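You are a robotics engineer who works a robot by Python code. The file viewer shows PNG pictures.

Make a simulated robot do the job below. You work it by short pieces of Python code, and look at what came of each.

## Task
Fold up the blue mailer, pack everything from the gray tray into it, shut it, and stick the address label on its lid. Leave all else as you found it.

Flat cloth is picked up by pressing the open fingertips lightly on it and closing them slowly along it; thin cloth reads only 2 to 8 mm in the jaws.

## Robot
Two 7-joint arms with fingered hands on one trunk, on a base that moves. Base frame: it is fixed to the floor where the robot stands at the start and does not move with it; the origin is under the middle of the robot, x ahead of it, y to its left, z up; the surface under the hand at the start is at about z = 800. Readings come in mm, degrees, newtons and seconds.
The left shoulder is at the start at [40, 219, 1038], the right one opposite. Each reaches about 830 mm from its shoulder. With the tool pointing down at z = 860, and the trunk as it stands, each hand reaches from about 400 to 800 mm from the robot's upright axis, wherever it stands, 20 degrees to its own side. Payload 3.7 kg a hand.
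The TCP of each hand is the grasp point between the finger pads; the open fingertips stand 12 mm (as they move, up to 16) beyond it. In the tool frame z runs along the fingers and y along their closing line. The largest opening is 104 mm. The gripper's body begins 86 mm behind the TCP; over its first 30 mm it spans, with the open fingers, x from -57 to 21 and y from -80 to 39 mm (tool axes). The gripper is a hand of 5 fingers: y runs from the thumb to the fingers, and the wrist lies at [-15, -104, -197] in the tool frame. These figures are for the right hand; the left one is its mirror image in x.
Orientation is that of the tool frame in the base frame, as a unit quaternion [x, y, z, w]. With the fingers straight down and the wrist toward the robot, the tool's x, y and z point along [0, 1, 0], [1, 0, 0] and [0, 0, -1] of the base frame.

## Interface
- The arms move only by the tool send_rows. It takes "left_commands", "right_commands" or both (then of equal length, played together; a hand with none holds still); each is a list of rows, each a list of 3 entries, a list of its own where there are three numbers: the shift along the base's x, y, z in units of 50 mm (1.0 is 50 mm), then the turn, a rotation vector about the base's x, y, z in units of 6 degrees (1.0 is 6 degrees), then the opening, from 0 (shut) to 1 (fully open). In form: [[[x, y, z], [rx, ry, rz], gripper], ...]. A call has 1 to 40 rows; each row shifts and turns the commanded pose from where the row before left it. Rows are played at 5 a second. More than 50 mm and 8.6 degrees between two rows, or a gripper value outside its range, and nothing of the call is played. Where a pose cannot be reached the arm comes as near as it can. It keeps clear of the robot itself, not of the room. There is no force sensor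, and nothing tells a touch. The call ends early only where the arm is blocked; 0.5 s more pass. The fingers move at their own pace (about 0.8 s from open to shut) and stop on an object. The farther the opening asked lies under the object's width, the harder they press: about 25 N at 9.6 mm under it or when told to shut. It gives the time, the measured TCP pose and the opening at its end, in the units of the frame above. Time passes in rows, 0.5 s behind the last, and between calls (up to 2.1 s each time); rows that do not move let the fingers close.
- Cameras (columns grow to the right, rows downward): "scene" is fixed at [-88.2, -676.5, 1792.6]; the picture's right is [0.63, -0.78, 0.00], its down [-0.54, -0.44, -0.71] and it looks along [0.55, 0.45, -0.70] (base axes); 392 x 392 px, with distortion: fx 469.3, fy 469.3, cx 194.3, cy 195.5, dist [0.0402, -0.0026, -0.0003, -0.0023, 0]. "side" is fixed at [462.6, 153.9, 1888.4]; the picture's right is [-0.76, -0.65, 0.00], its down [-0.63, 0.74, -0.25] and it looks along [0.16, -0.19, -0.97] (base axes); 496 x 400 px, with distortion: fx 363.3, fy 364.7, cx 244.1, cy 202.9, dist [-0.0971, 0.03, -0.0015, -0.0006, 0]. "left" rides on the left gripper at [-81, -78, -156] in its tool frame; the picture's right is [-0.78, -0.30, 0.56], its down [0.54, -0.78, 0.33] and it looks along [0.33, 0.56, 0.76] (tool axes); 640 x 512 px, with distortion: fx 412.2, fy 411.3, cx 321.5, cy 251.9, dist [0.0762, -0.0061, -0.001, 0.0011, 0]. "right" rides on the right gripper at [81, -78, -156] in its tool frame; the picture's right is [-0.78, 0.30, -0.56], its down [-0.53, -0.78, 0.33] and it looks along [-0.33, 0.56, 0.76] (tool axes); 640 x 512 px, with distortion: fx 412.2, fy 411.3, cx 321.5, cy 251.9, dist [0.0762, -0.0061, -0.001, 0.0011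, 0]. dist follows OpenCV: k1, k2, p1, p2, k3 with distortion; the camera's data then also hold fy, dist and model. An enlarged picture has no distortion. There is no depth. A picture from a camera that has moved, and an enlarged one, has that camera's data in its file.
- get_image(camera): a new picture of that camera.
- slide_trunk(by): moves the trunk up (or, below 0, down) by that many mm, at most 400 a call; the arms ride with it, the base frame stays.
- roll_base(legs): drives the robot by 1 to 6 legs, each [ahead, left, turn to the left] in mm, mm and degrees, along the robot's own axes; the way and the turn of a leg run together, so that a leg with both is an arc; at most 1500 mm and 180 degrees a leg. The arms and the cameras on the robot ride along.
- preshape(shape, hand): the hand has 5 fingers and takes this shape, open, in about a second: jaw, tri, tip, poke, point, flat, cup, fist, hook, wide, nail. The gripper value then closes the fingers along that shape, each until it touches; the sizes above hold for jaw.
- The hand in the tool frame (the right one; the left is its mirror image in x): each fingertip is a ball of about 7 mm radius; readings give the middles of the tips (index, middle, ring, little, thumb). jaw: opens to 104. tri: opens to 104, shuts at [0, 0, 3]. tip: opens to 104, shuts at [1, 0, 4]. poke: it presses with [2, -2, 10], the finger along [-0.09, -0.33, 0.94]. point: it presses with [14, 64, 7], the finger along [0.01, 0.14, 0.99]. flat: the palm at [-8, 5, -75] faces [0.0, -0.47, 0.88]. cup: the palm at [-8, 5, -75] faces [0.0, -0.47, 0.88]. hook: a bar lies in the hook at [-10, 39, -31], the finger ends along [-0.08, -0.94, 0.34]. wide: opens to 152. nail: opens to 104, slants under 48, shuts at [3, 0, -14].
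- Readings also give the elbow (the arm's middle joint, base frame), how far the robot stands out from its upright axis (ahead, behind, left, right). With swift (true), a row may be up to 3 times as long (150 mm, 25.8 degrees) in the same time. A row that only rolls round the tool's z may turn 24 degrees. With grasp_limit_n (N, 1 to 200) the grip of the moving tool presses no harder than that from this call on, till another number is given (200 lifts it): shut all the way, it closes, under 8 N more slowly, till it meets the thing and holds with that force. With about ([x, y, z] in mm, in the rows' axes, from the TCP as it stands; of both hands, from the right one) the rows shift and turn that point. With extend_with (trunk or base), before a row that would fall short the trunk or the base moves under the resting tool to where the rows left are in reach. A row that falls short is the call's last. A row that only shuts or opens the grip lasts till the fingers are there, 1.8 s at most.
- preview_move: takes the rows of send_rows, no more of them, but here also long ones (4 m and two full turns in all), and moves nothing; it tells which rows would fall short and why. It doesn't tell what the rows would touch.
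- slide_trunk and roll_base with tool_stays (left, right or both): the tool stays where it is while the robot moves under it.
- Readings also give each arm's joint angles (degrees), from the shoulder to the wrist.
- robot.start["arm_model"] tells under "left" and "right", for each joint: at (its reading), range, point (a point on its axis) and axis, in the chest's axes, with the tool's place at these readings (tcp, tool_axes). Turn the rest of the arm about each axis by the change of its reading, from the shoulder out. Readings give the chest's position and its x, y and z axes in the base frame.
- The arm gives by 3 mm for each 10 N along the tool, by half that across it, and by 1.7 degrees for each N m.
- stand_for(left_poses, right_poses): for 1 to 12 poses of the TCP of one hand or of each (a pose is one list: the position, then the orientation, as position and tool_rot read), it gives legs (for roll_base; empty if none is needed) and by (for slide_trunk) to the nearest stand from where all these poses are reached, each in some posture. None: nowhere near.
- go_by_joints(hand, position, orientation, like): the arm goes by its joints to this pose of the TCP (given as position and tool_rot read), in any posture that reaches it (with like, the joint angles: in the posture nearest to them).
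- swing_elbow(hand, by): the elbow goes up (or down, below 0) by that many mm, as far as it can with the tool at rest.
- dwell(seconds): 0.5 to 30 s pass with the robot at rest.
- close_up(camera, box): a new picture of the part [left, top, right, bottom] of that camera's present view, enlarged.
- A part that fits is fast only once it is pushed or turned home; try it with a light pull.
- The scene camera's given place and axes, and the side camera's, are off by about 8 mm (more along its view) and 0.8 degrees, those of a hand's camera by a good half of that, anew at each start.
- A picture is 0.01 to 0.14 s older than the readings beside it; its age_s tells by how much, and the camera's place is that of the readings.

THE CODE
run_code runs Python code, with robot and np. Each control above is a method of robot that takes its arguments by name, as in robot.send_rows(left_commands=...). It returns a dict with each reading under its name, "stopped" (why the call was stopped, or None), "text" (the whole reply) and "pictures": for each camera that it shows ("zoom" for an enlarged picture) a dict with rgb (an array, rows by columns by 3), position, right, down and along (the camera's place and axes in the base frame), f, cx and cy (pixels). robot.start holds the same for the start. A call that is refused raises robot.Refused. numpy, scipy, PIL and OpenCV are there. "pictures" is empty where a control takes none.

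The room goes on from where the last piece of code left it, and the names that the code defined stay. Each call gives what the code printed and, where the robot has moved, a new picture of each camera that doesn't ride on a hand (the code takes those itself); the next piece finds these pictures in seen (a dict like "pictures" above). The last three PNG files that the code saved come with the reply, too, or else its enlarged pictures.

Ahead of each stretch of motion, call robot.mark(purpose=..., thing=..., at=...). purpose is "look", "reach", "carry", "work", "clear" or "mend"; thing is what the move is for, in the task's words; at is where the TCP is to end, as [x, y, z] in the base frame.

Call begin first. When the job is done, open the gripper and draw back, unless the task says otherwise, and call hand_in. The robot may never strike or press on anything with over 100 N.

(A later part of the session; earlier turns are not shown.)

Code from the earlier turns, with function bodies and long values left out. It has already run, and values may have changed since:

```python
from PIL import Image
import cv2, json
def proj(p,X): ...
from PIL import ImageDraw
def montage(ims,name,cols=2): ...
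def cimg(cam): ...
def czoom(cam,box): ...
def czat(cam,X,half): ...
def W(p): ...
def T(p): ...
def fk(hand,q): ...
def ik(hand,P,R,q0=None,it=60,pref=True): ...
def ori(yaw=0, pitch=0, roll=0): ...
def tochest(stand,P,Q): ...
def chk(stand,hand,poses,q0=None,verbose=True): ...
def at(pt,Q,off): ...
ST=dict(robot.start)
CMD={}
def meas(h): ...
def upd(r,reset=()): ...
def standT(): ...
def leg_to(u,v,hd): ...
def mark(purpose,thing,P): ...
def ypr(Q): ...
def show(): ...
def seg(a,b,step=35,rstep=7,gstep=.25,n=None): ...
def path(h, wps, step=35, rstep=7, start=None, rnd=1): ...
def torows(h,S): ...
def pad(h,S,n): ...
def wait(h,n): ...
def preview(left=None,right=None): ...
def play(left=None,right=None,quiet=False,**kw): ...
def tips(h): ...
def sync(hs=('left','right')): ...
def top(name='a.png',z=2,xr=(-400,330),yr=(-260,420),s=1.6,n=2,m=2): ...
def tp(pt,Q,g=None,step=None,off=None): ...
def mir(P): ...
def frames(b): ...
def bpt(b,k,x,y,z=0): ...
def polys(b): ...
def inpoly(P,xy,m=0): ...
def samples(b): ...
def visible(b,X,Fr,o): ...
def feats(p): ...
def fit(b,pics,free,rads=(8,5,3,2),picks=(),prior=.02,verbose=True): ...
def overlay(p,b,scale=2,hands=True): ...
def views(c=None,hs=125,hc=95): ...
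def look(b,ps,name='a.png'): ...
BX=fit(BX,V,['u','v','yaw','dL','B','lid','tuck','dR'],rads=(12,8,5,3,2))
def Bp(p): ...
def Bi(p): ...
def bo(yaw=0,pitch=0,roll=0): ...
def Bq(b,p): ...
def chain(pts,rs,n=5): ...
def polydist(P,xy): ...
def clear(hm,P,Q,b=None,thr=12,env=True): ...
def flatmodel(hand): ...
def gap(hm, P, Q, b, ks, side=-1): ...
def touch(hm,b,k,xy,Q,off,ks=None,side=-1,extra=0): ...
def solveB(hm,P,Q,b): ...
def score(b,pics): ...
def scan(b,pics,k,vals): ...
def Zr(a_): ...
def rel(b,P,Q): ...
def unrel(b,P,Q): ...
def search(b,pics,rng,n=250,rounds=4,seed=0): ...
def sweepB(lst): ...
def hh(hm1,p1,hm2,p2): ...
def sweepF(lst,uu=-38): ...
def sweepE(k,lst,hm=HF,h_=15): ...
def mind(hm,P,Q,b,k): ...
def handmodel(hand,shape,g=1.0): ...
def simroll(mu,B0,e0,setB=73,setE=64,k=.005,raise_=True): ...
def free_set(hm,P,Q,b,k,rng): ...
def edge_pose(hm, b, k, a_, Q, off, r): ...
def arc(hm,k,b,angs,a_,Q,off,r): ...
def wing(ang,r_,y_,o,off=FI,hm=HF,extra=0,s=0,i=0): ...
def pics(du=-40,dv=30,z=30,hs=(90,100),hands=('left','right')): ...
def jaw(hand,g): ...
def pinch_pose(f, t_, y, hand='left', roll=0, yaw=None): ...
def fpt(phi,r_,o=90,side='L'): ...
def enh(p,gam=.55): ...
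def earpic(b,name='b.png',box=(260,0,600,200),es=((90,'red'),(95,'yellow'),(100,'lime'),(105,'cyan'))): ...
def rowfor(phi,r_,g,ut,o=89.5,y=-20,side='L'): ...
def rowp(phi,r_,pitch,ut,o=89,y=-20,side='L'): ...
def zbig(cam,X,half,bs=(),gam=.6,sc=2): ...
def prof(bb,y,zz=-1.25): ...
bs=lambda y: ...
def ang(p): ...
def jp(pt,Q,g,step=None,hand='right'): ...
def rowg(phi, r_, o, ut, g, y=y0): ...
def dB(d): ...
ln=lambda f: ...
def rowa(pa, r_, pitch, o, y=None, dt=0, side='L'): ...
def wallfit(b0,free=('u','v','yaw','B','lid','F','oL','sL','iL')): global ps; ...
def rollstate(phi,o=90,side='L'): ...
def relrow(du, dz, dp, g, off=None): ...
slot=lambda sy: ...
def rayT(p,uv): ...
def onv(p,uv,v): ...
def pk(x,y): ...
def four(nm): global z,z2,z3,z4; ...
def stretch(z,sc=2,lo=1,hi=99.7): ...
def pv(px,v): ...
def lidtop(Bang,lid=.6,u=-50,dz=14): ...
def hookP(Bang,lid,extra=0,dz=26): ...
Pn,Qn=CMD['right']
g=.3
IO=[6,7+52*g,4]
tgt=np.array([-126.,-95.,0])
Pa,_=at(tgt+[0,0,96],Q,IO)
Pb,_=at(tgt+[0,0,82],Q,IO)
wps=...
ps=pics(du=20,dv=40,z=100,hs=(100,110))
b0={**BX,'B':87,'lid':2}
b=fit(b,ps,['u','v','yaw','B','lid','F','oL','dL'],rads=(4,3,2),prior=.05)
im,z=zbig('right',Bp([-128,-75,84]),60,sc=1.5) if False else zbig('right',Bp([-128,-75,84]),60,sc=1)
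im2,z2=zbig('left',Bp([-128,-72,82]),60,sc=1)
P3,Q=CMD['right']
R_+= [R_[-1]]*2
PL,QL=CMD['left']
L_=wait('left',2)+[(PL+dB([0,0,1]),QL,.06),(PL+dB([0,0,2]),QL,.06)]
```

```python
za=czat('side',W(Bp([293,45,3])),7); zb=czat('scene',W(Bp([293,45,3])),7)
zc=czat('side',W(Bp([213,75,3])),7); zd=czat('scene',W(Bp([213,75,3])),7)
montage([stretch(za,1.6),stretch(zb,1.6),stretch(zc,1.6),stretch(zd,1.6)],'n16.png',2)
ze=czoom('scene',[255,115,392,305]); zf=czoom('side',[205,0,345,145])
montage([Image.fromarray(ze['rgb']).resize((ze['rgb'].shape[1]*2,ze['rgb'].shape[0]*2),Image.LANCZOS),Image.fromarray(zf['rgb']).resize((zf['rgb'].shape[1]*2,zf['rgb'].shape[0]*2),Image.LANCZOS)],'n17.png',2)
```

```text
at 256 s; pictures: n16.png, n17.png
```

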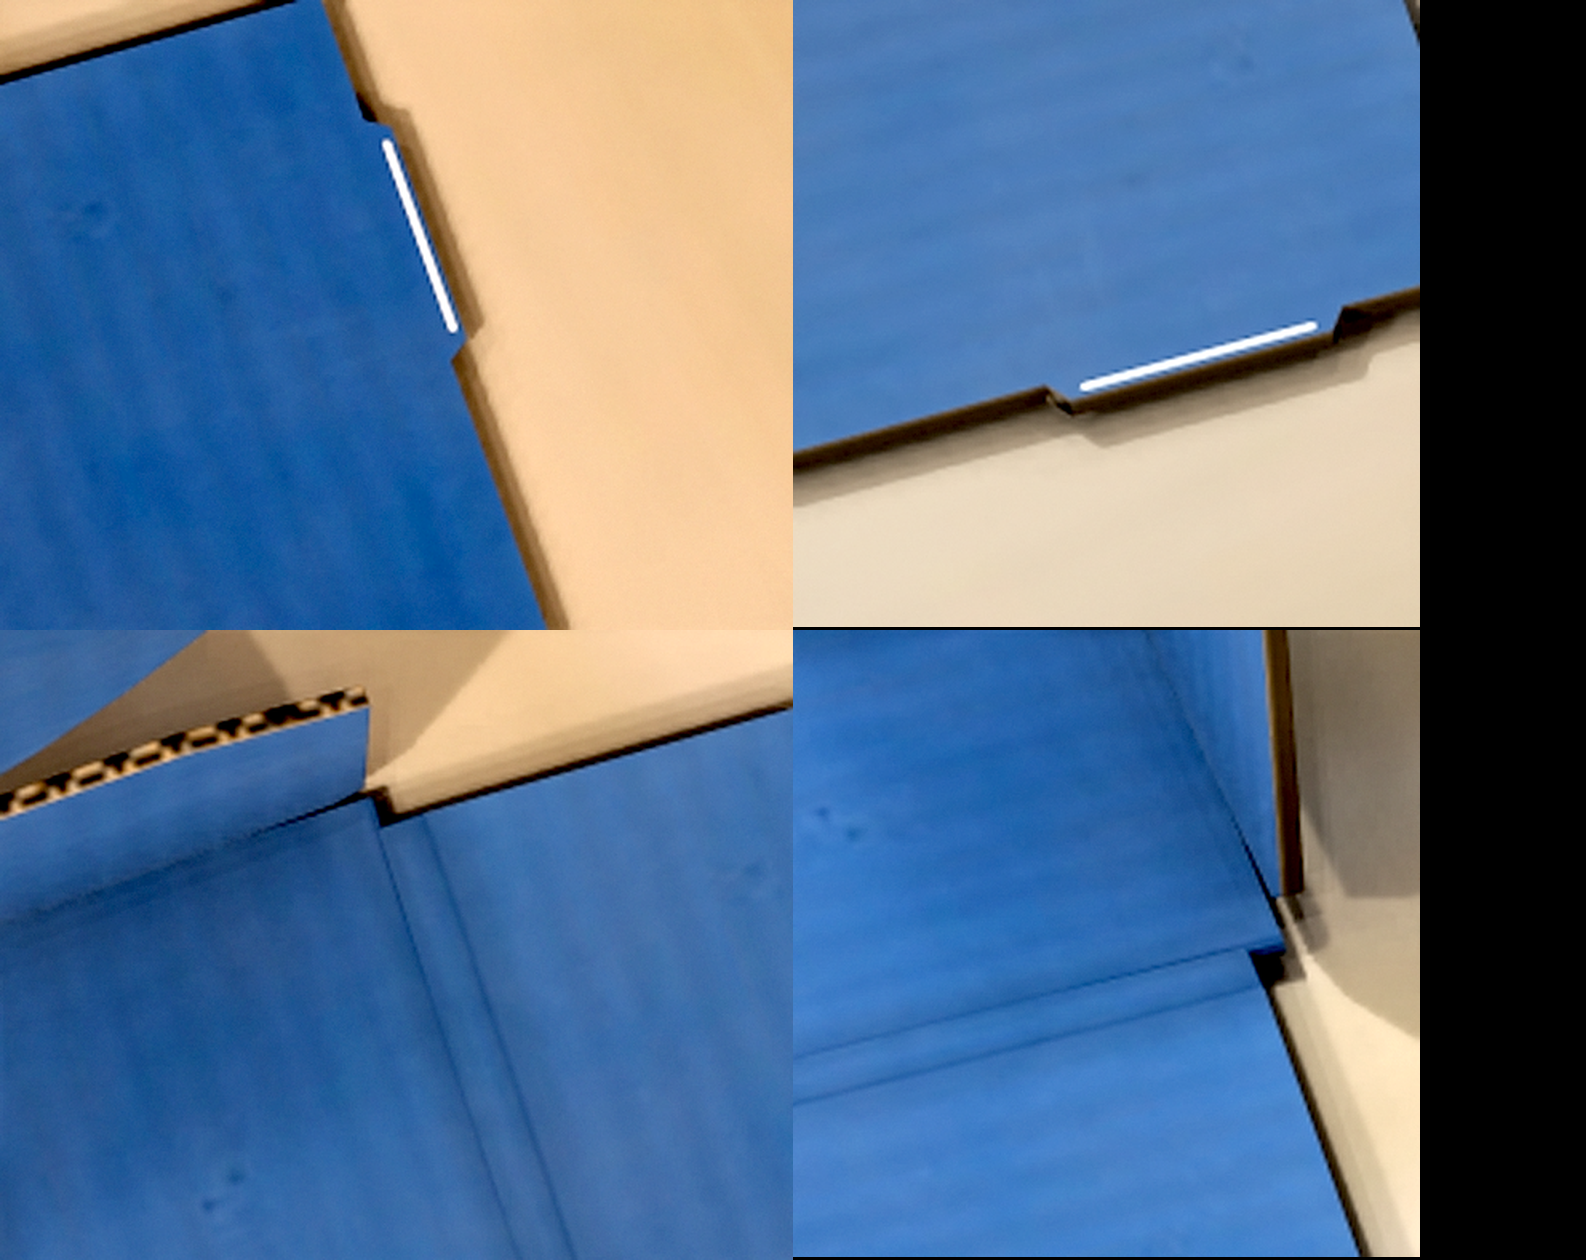

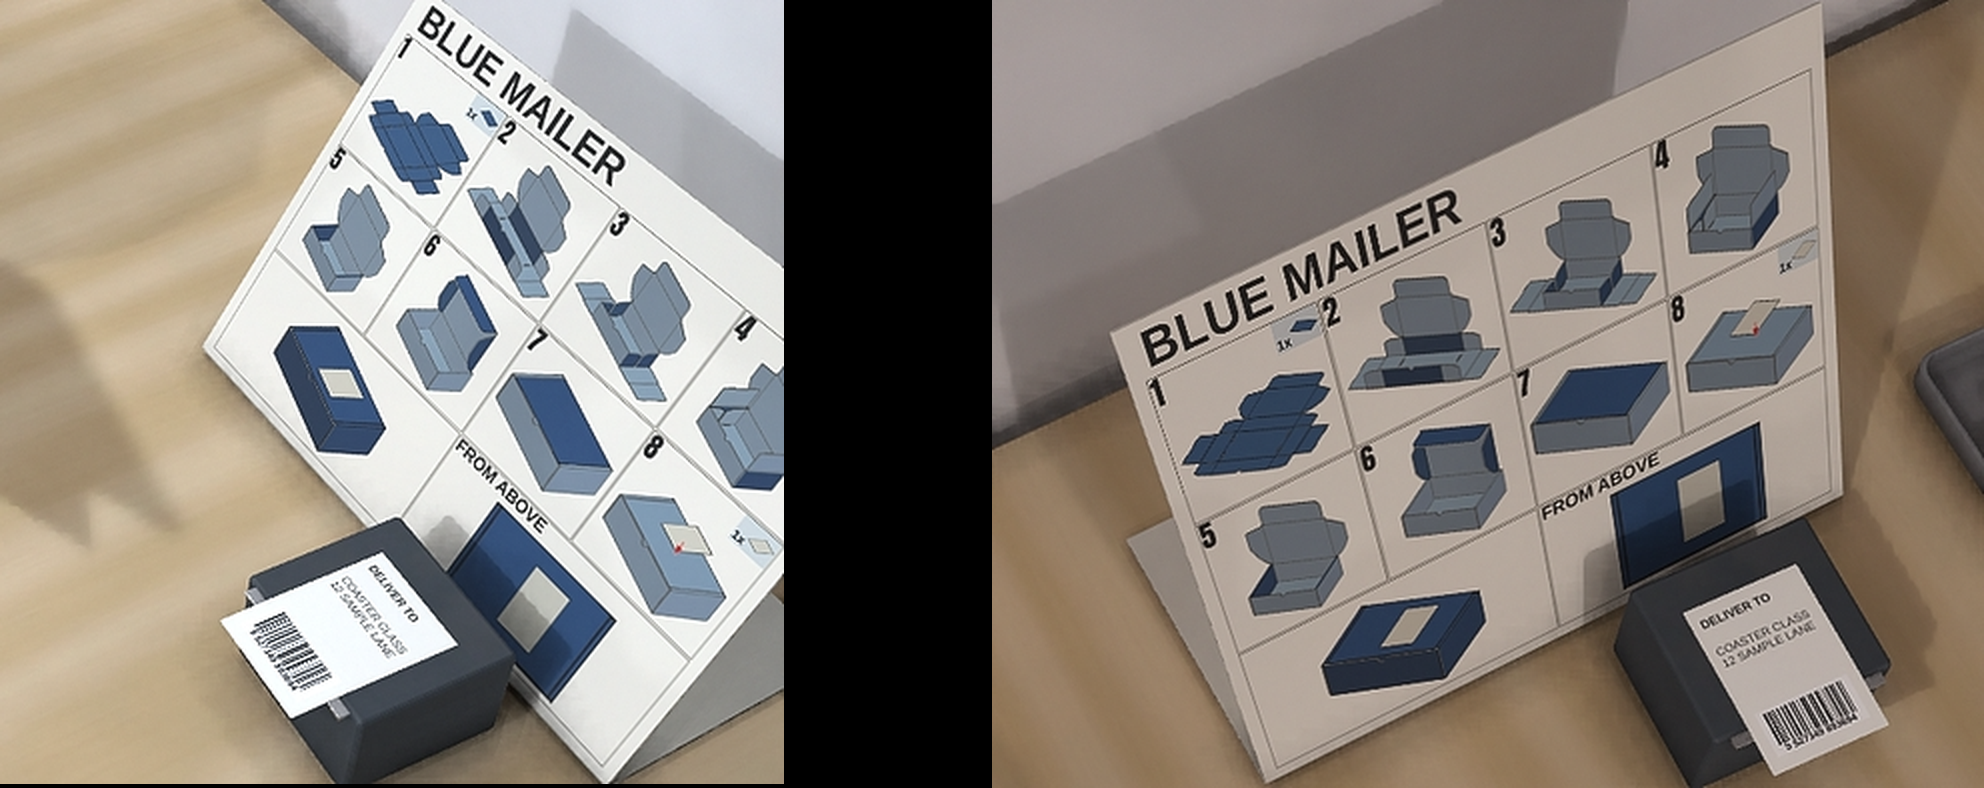

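```python
def slotview(cam,uc,vc,n=4,half=7,vr=(-25,25)):
    acc=0
    for _ in range(n):
        z_=czat(cam,W(Bp([uc,vc,2.5])),half)
        xs=np.arange(-12,12,.1); ys=np.arange(vr[0],vr[1],.1)
        G=np.stack(np.broadcast_arrays(uc+xs[:,None],vc+ys[None,:],2.5),-1)
        uv=proj(z_,W(Bp(G.reshape(-1,3)))).reshape(G.shape[:2]+(2,)).astype(np.float32)
        acc=acc+cv2.remap(z_['rgb'],uv[...,0],uv[...,1],cv2.INTER_CUBIC).astype(float)/n
    d=Bi(T(z_['position']))-[uc,vc,2.5]
    return acc,d
ims=[]
for cam,uc,vc in (('scene',-126,-45),('scene',-126,45),('side',-126,45),('side',-126,-45),('scene',126,45),('side',126,45)):
    A_,d=slotview(cam,uc,vc); print(cam,uc,vc,'du/dz',round(d[0]/d[2],3))
    x=np.clip(A_/np.percentile(A_,97),0,1)**.7*255
    im=Image.fromarray(x.astype(np.uint8)).resize((900,432),Image.LANCZOS); dr=ImageDraw.Draw(im)
    for t_ in range(-12,12): dr.line([0,(t_+12)*18,8 if t_%2 else 16,(t_+12)*18],fill=(255,255,0)); 
    for t_ in range(-12,12,2): dr.text((18,(t_+12)*18-5),str(t_),fill=(255,255,0))
    ims.append(im)
montage(ims,'n18.png',2)
```

```text
scene -126 -45 du/dz 1.253
scene -126 45 du/dz 1.253
side -126 45 du/dz 0.23
side -126 -45 du/dz 0.23
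scene 126 45 du/dz 1.0
side 126 45 du/dz 0.0
at 256 s; pictures: n18.png
```

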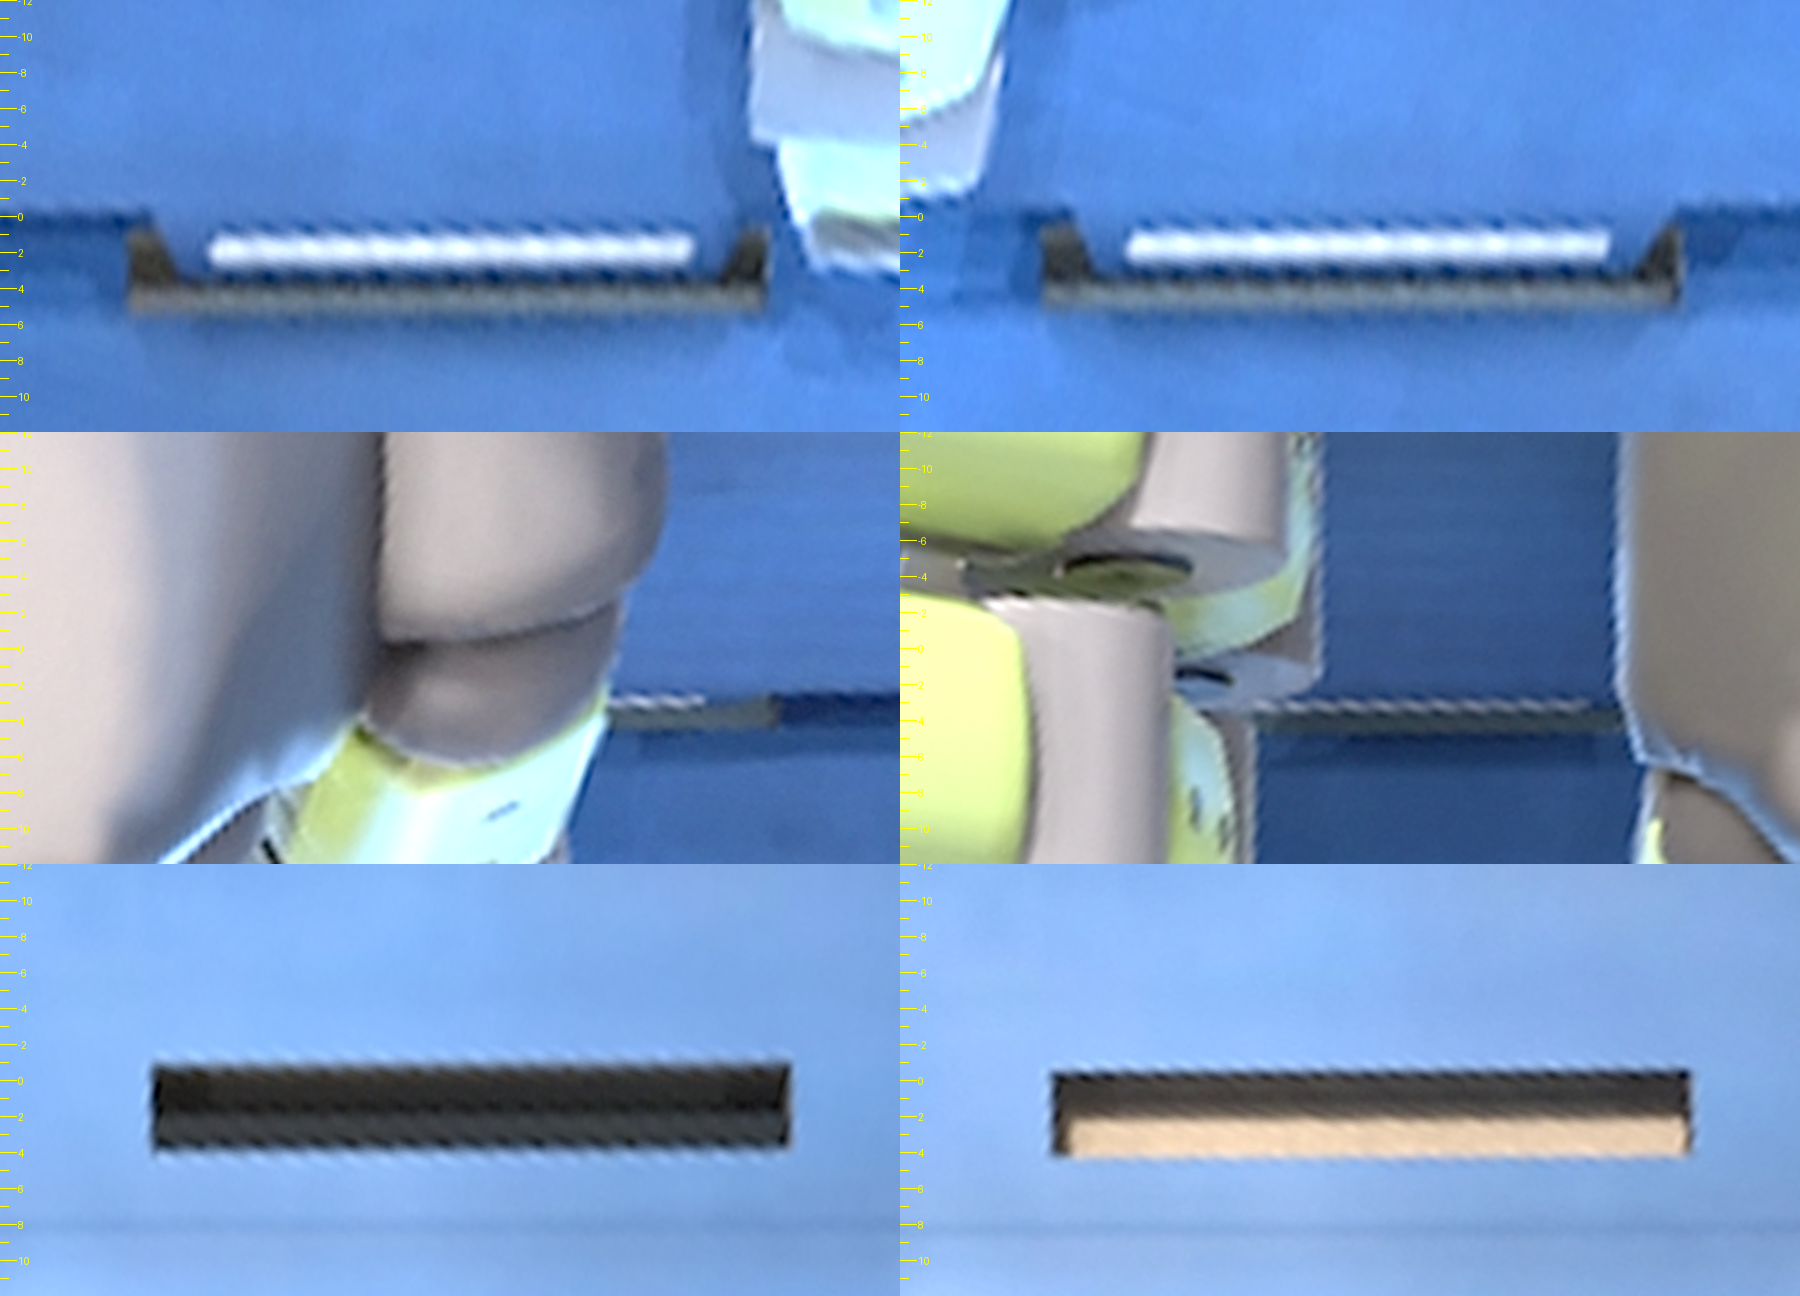

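```python
PL,QL=CMD['left']
L_=[(PL+dB([1,0,1]),QL,.17)]
mark('work','left side wall tabs',L_[-1][0])
play(left=L_)
def slots(nm,side=-1,extra=()):
    ims=[]
    for cam,uc,vc in (('scene',126*side,-45),('scene',126*side,45),('side',126*side,-45),('side',126*side,45)):
        A_,d=slotview(cam,uc,vc,n=2)
        x=np.clip(A_/np.percentile(A_,97),0,1)**.7*255
        im=Image.fromarray(x.astype(np.uint8)).resize((900,432),Image.LANCZOS); dr=ImageDraw.Draw(im)
        for t_ in range(-12,12): dr.line([0,(t_+12)*18,8 if t_%2 else 16,(t_+12)*18],fill=(255,255,0))
        for t_ in range(-12,12,2): dr.text((18,(t_+12)*18-5),str(t_),fill=(255,255,0))
        ims.append(im)
    montage(ims+list(extra),nm,2)
im,z=zbig('right',Bp([-128,-78,82]),45,sc=1)
slots('n19.png',extra=[im])
```

```text
left P [-119.3  -43.3   22.3] ypr [-101.6   -1.6   -0.3] w 16.0 jaw dev [0.9 1.8 1.1] 0.5deg q [53, 20, -46, 60, 80, -83, -73]
right P [-125.7 -116.2   80.5] ypr [-8.9 31.3  0.4] w 31.2 jaw dev [-0.5  0.7  9.3] 1.4deg q [56, -2, -95, 95, -12, -102, 96]
stand [ -54.9 -586.4   -4.8  150.2] t 257.0
at 257 s; pictures: scene, side, n19.png
```

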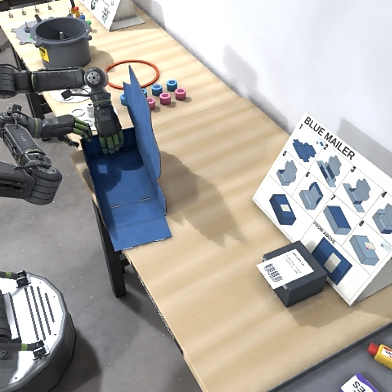

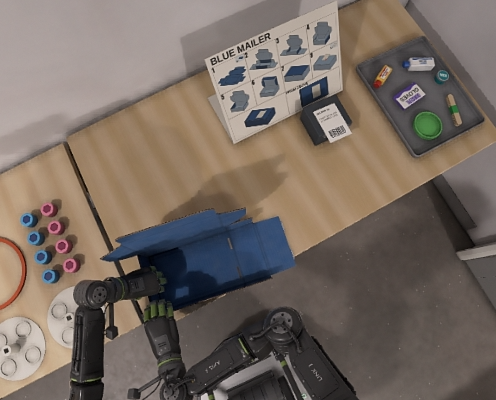

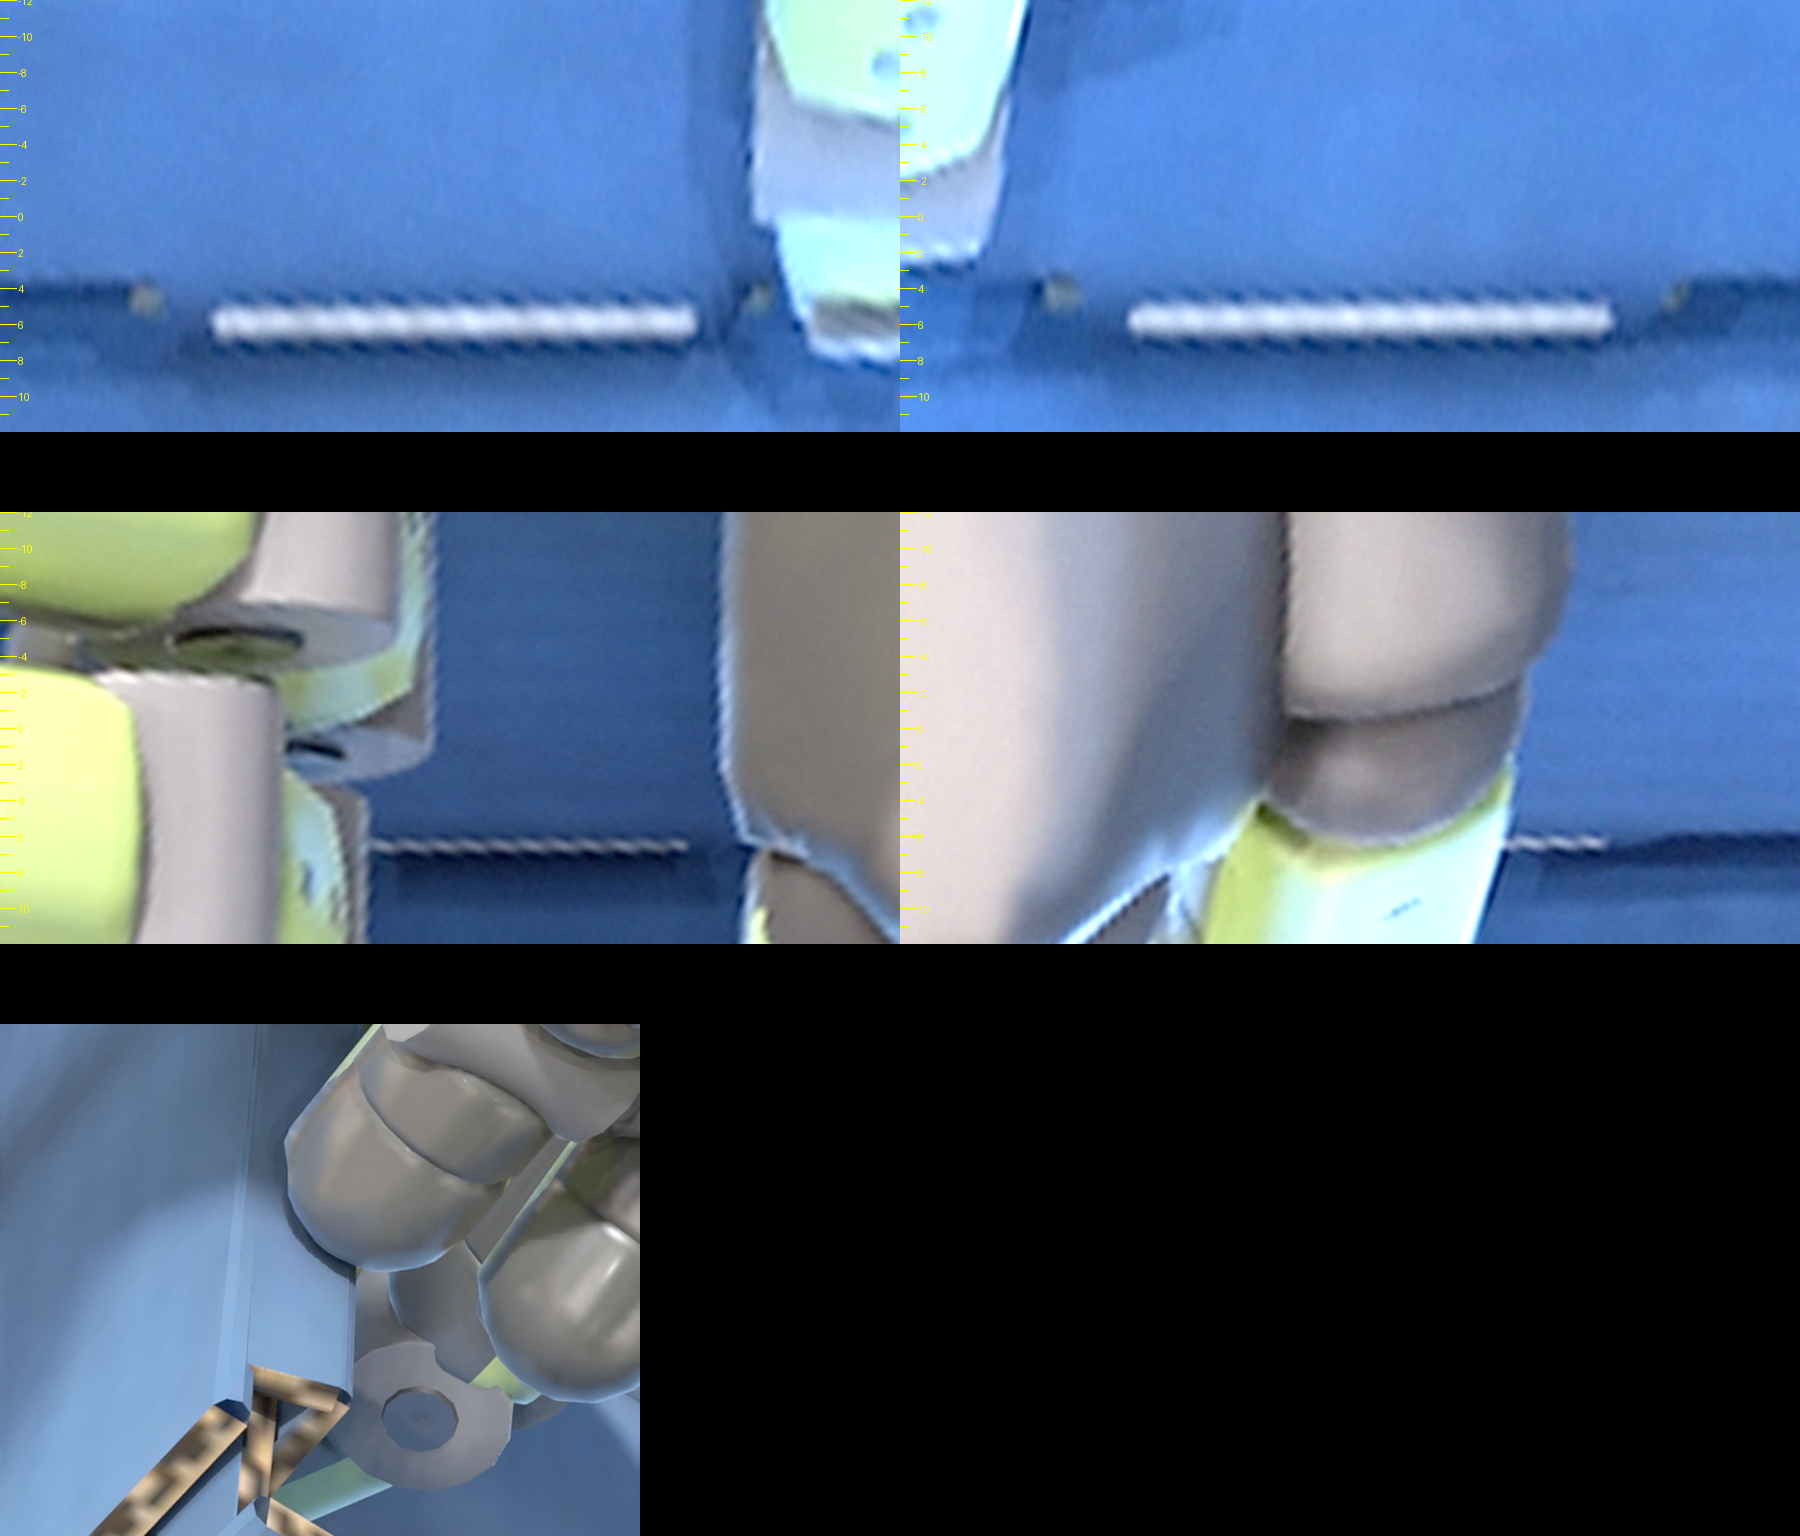

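```python
PL,QL=CMD['left']; PR,QR=CMD['right']
L_=[(PL+dB([-1.5,0,-1]),QL,.17),(PL+dB([-3,0,-2.5]),QL,.17)]
R_=[(PR+dB([0,0,-1.5]),QR,.3),(PR+dB([0,0,-2.5]),QR,.3)]
mark('work','left side wall tabs',L_[-1][0])
play(left=L_,right=R_)
im,z=zbig('right',Bp([-128,-78,82]),45,sc=1)
slots('n20.png',extra=[im])
```

```text
left P [-120.7  -43.6   19.9] ypr [-1.018e+02 -1.500e+00 -1.000e-01] w 17.5 jaw dev [2.4 1.  1.2] 0.5deg q [53, 20, -46, 59, 80, -83, -74]
right P [-125.6 -115.8   80.4] ypr [-8.8 31.4  0.5] w 33.0 jaw dev [-0.4  1.1 11.7] 1.5deg q [52, -2, -92, 94, -16, -101, 92]
stand [ -54.8 -586.4   -4.9  150.3] t 257.9
at 258 s; pictures: scene, side, n20.png
```

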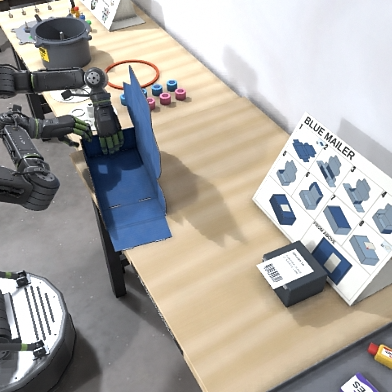

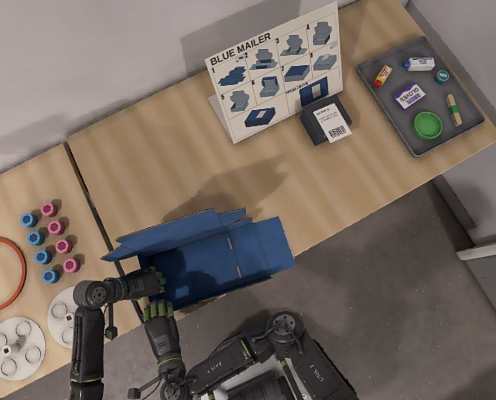

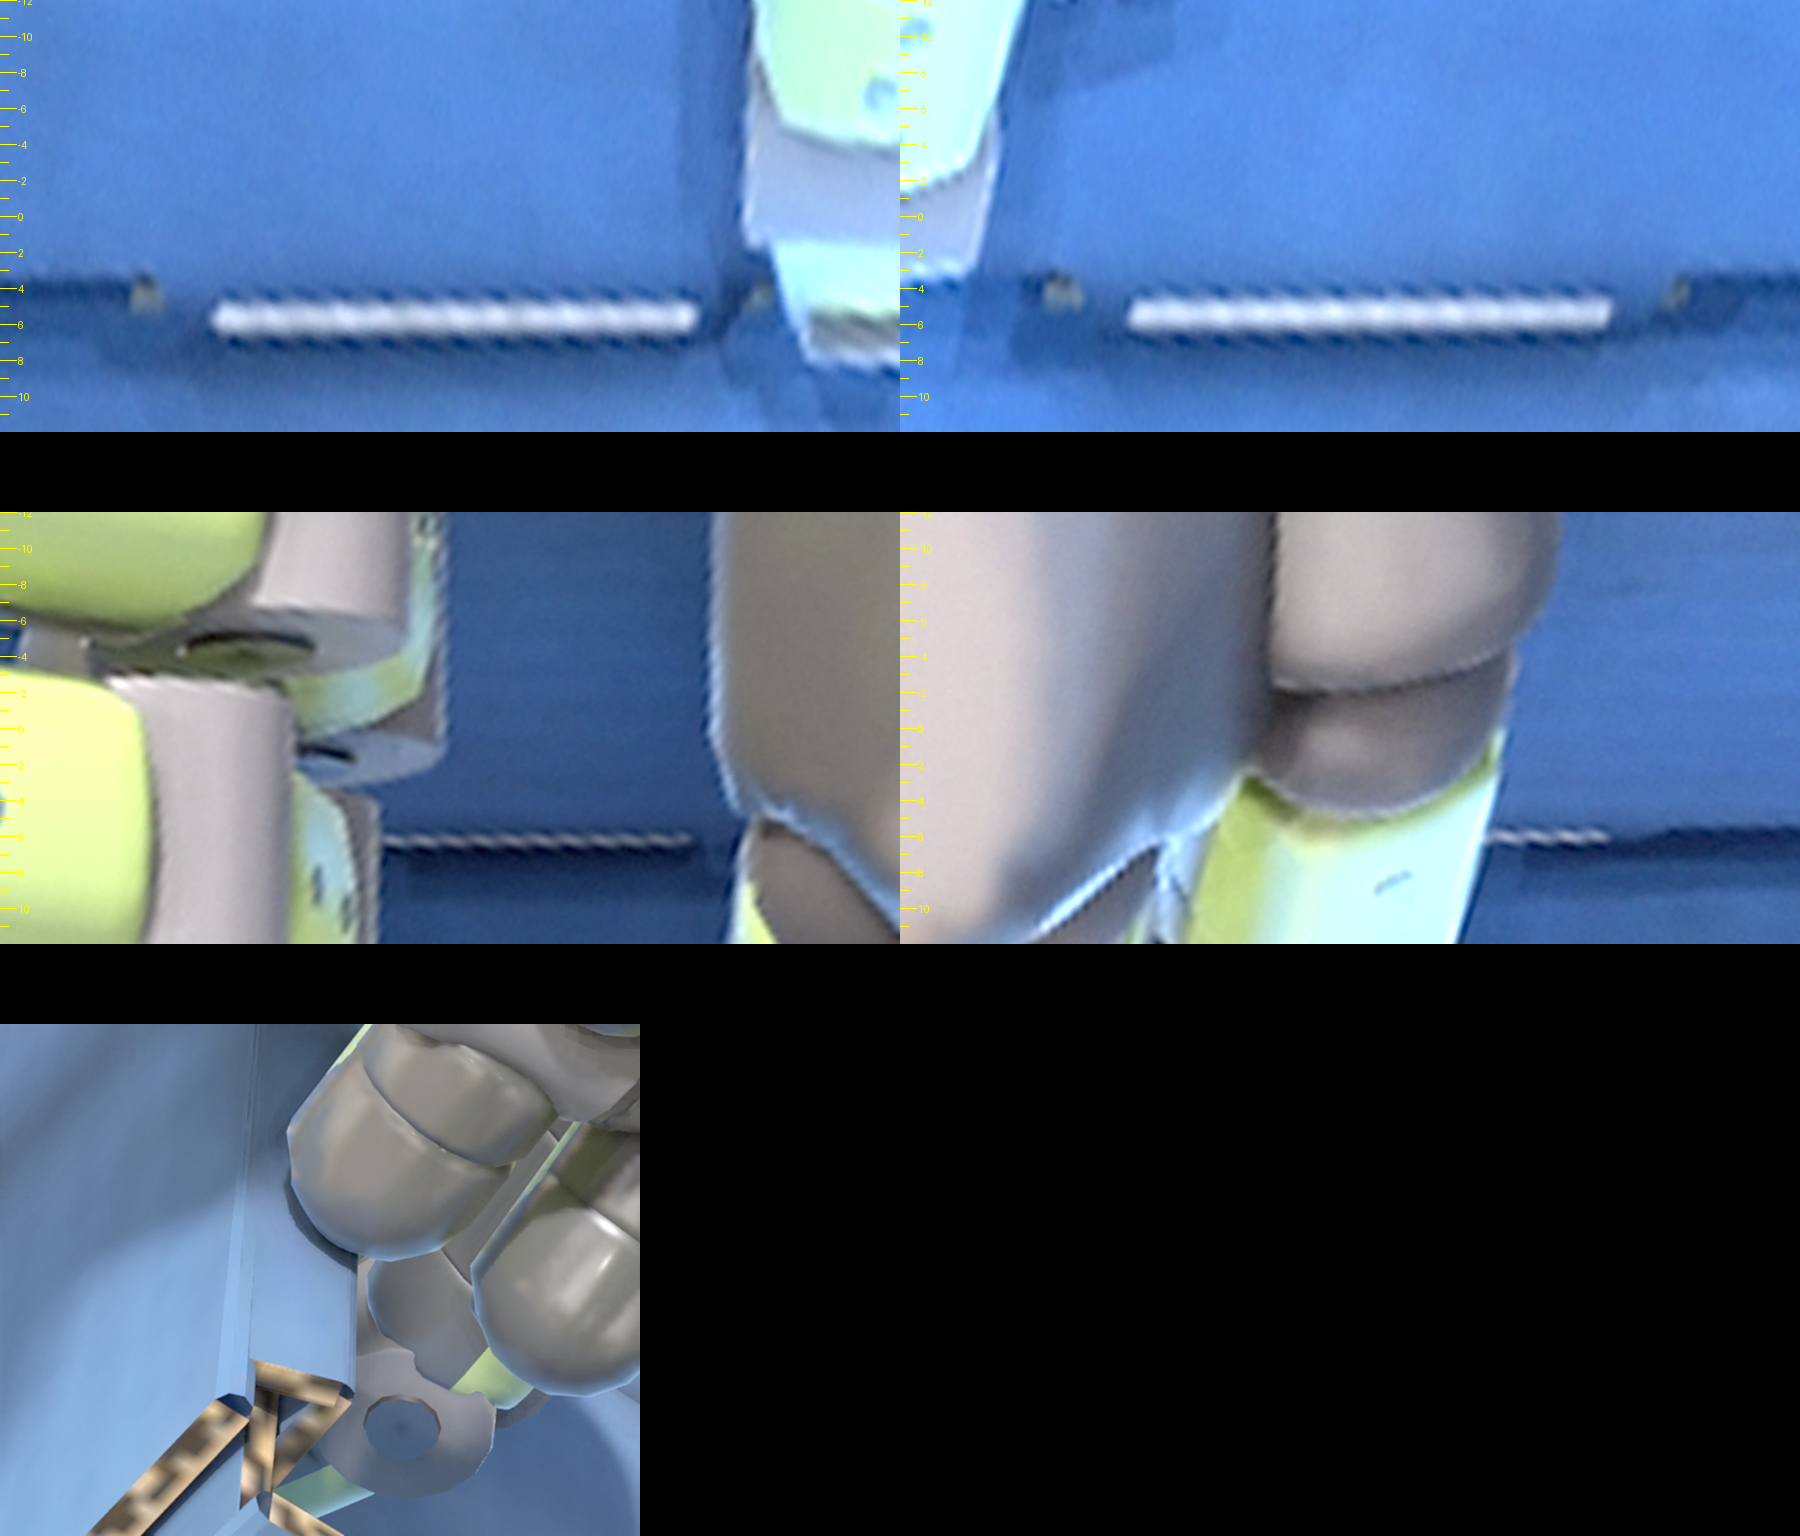

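```python
PL,QL=CMD['left']; PR,QR=CMD['right']
L_=[(PL+dB([-1.3,0,-1]),QL,.17),(PL+dB([-2.6,0,-2]),QL,.17)]
mark('work','left side wall tabs',L_[-1][0])
play(left=L_)
im,z=zbig('right',Bp([-128,-78,82]),45,sc=1)
slots('n21.png',extra=[im])
```

```text
left P [-123.1  -44.1   18.9] ypr [-1.018e+02 -1.500e+00 -1.000e-01] w 17.0 jaw dev [2.6 0.1 2.2] 0.5deg q [53, 20, -46, 59, 80, -83, -74]
right P [-125.7 -116.2   79. ] ypr [-8.9 31.5  0.6] w 30.4 jaw dev [-0.5  0.7 10.3] 1.6deg q [52, -2, -92, 94, -16, -101, 92]
stand [ -54.8 -586.4   -4.9  149.6] t 258.8
at 259 s; pictures: scene, side, n21.png
```

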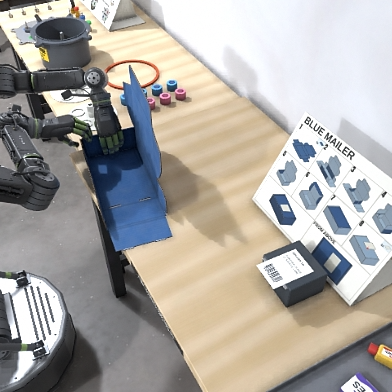

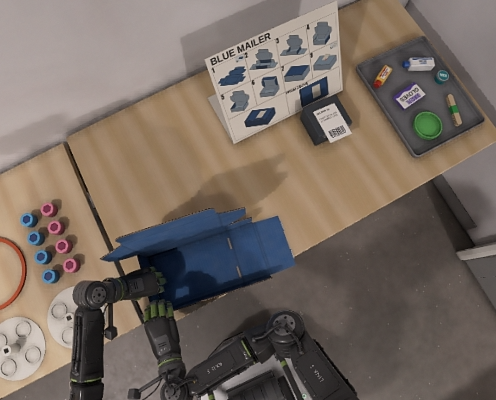

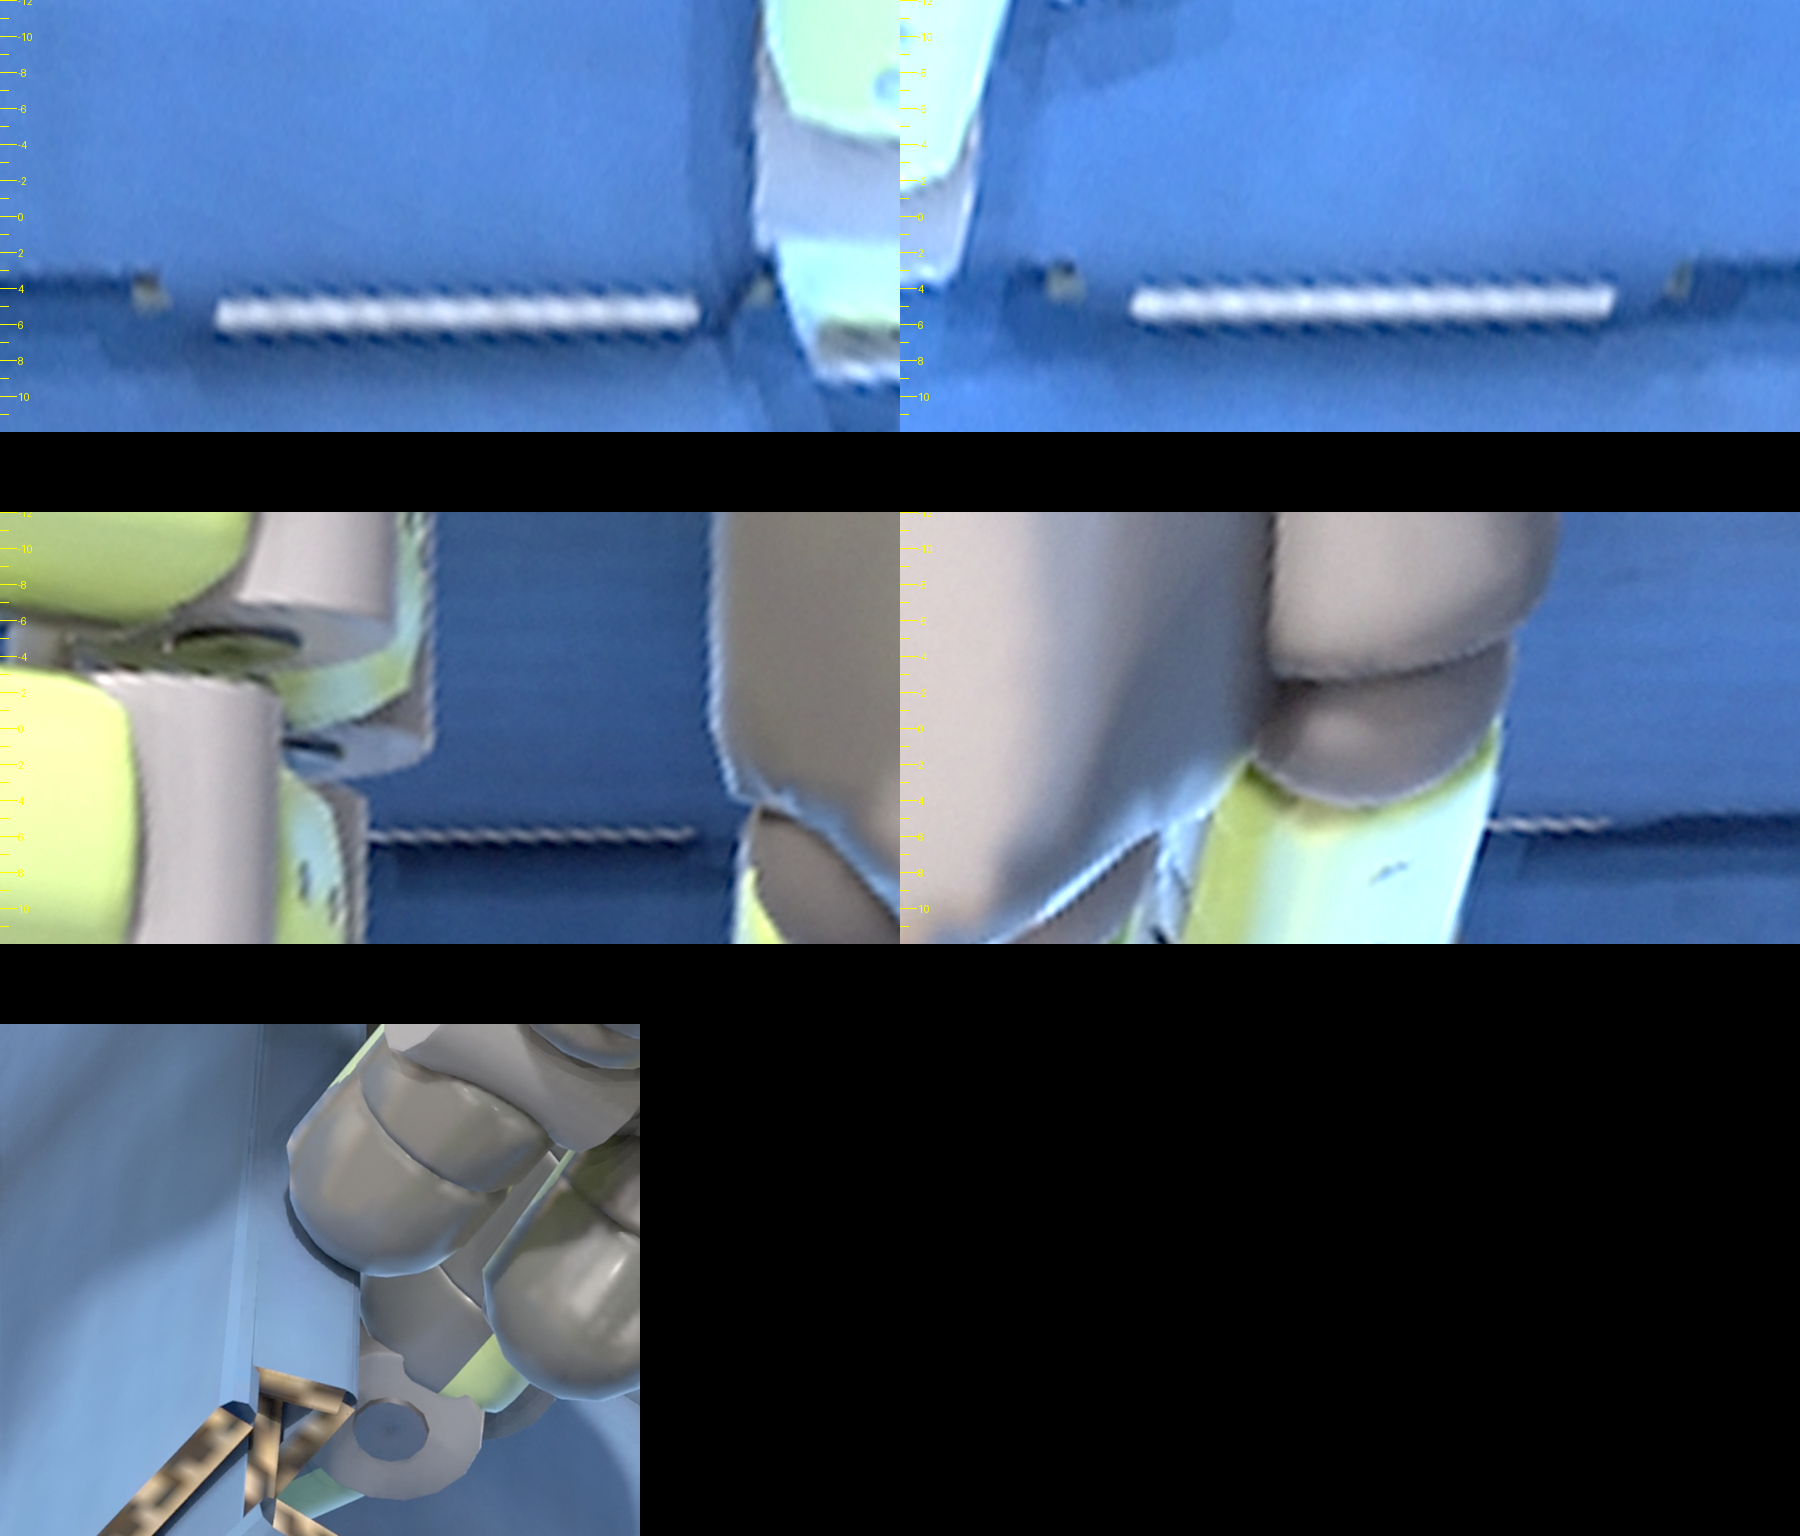

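```python
print([Bi(t).round(1) for t in tips('left')], ST['left_fingertips'])
PL,QL=CMD['left']; PR,QR=CMD['right']
L_=[(PL+dB([2,0,-.3]),QL,.135),(PL+dB([4,0,-.6]),QL,.095),(PL+dB([4.2,0,-1.2]),QL,.075),(PL+dB([4.2,0,-1.8]),QL,.075)]
R_=[(PR+dB([0,0,0]),QR,.3),(PR+dB([0,0,3]),QR,.3),(PR+dB([0,0,3]),QR,.3),(PR+dB([0,0,0]),QR,.3)]
mark('work','left side wall tabs',L_[-1][0])
play(left=L_,right=R_)
print([Bi(t).round(1) for t in tips('left')], ST['left_fingertips'])
im,z=zbig('right',Bp([-128,-78,82]),45,sc=1)
slots('n22.png',extra=[im])
```

```text
[array([-115.5,  -20.8,   15.6]), array([-114.9,   -5. ,   15. ]), array([-115.8,   11.5,   18.9]), array([-116.1,   26.7,   31.2]), array([-142.9,  -13.7,   17.6])] [[-5.1, 15.1, 2.9], [10.7, 15.4, 3.5], [27.2, 14.1, -0.4], [42.4, 13.2, -12.7], [1.5, -12.5, 1.6]]
left P [-122.6  -44.7   16.1] ypr [-101.5   -1.6   -0.2] w 11.7 jaw dev [-1.1  0.2  1.2] 0.3deg q [53, 20, -46, 59, 80, -83, -74]
right P [-124.1 -116.1   79.3] ypr [-8.9 31.5  0.6] w 32.6 jaw dev [ 1.1  0.8 10.6] 1.6deg q [52, -2, -92, 94, -16, -101, 92]
stand [ -54.9 -586.4   -4.8  149.8] t 260.4
[array([-118.1,  -21.7,   13.2]), array([-118.2,   -6. ,   14.1]), array([-117.4,   10.8,   16.3]), array([-116.8,   26. ,   29.1]), array([-137.6,  -14.9,   15.2])] [[-5.5, 11.9, 2.6], [10.2, 11.5, 1.6], [27.0, 12.0, -0.6], [42.1, 12.0, -13.5], [1.0, -7.8, 1.1]]
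at 260 s; pictures: scene, side, n22.png
```

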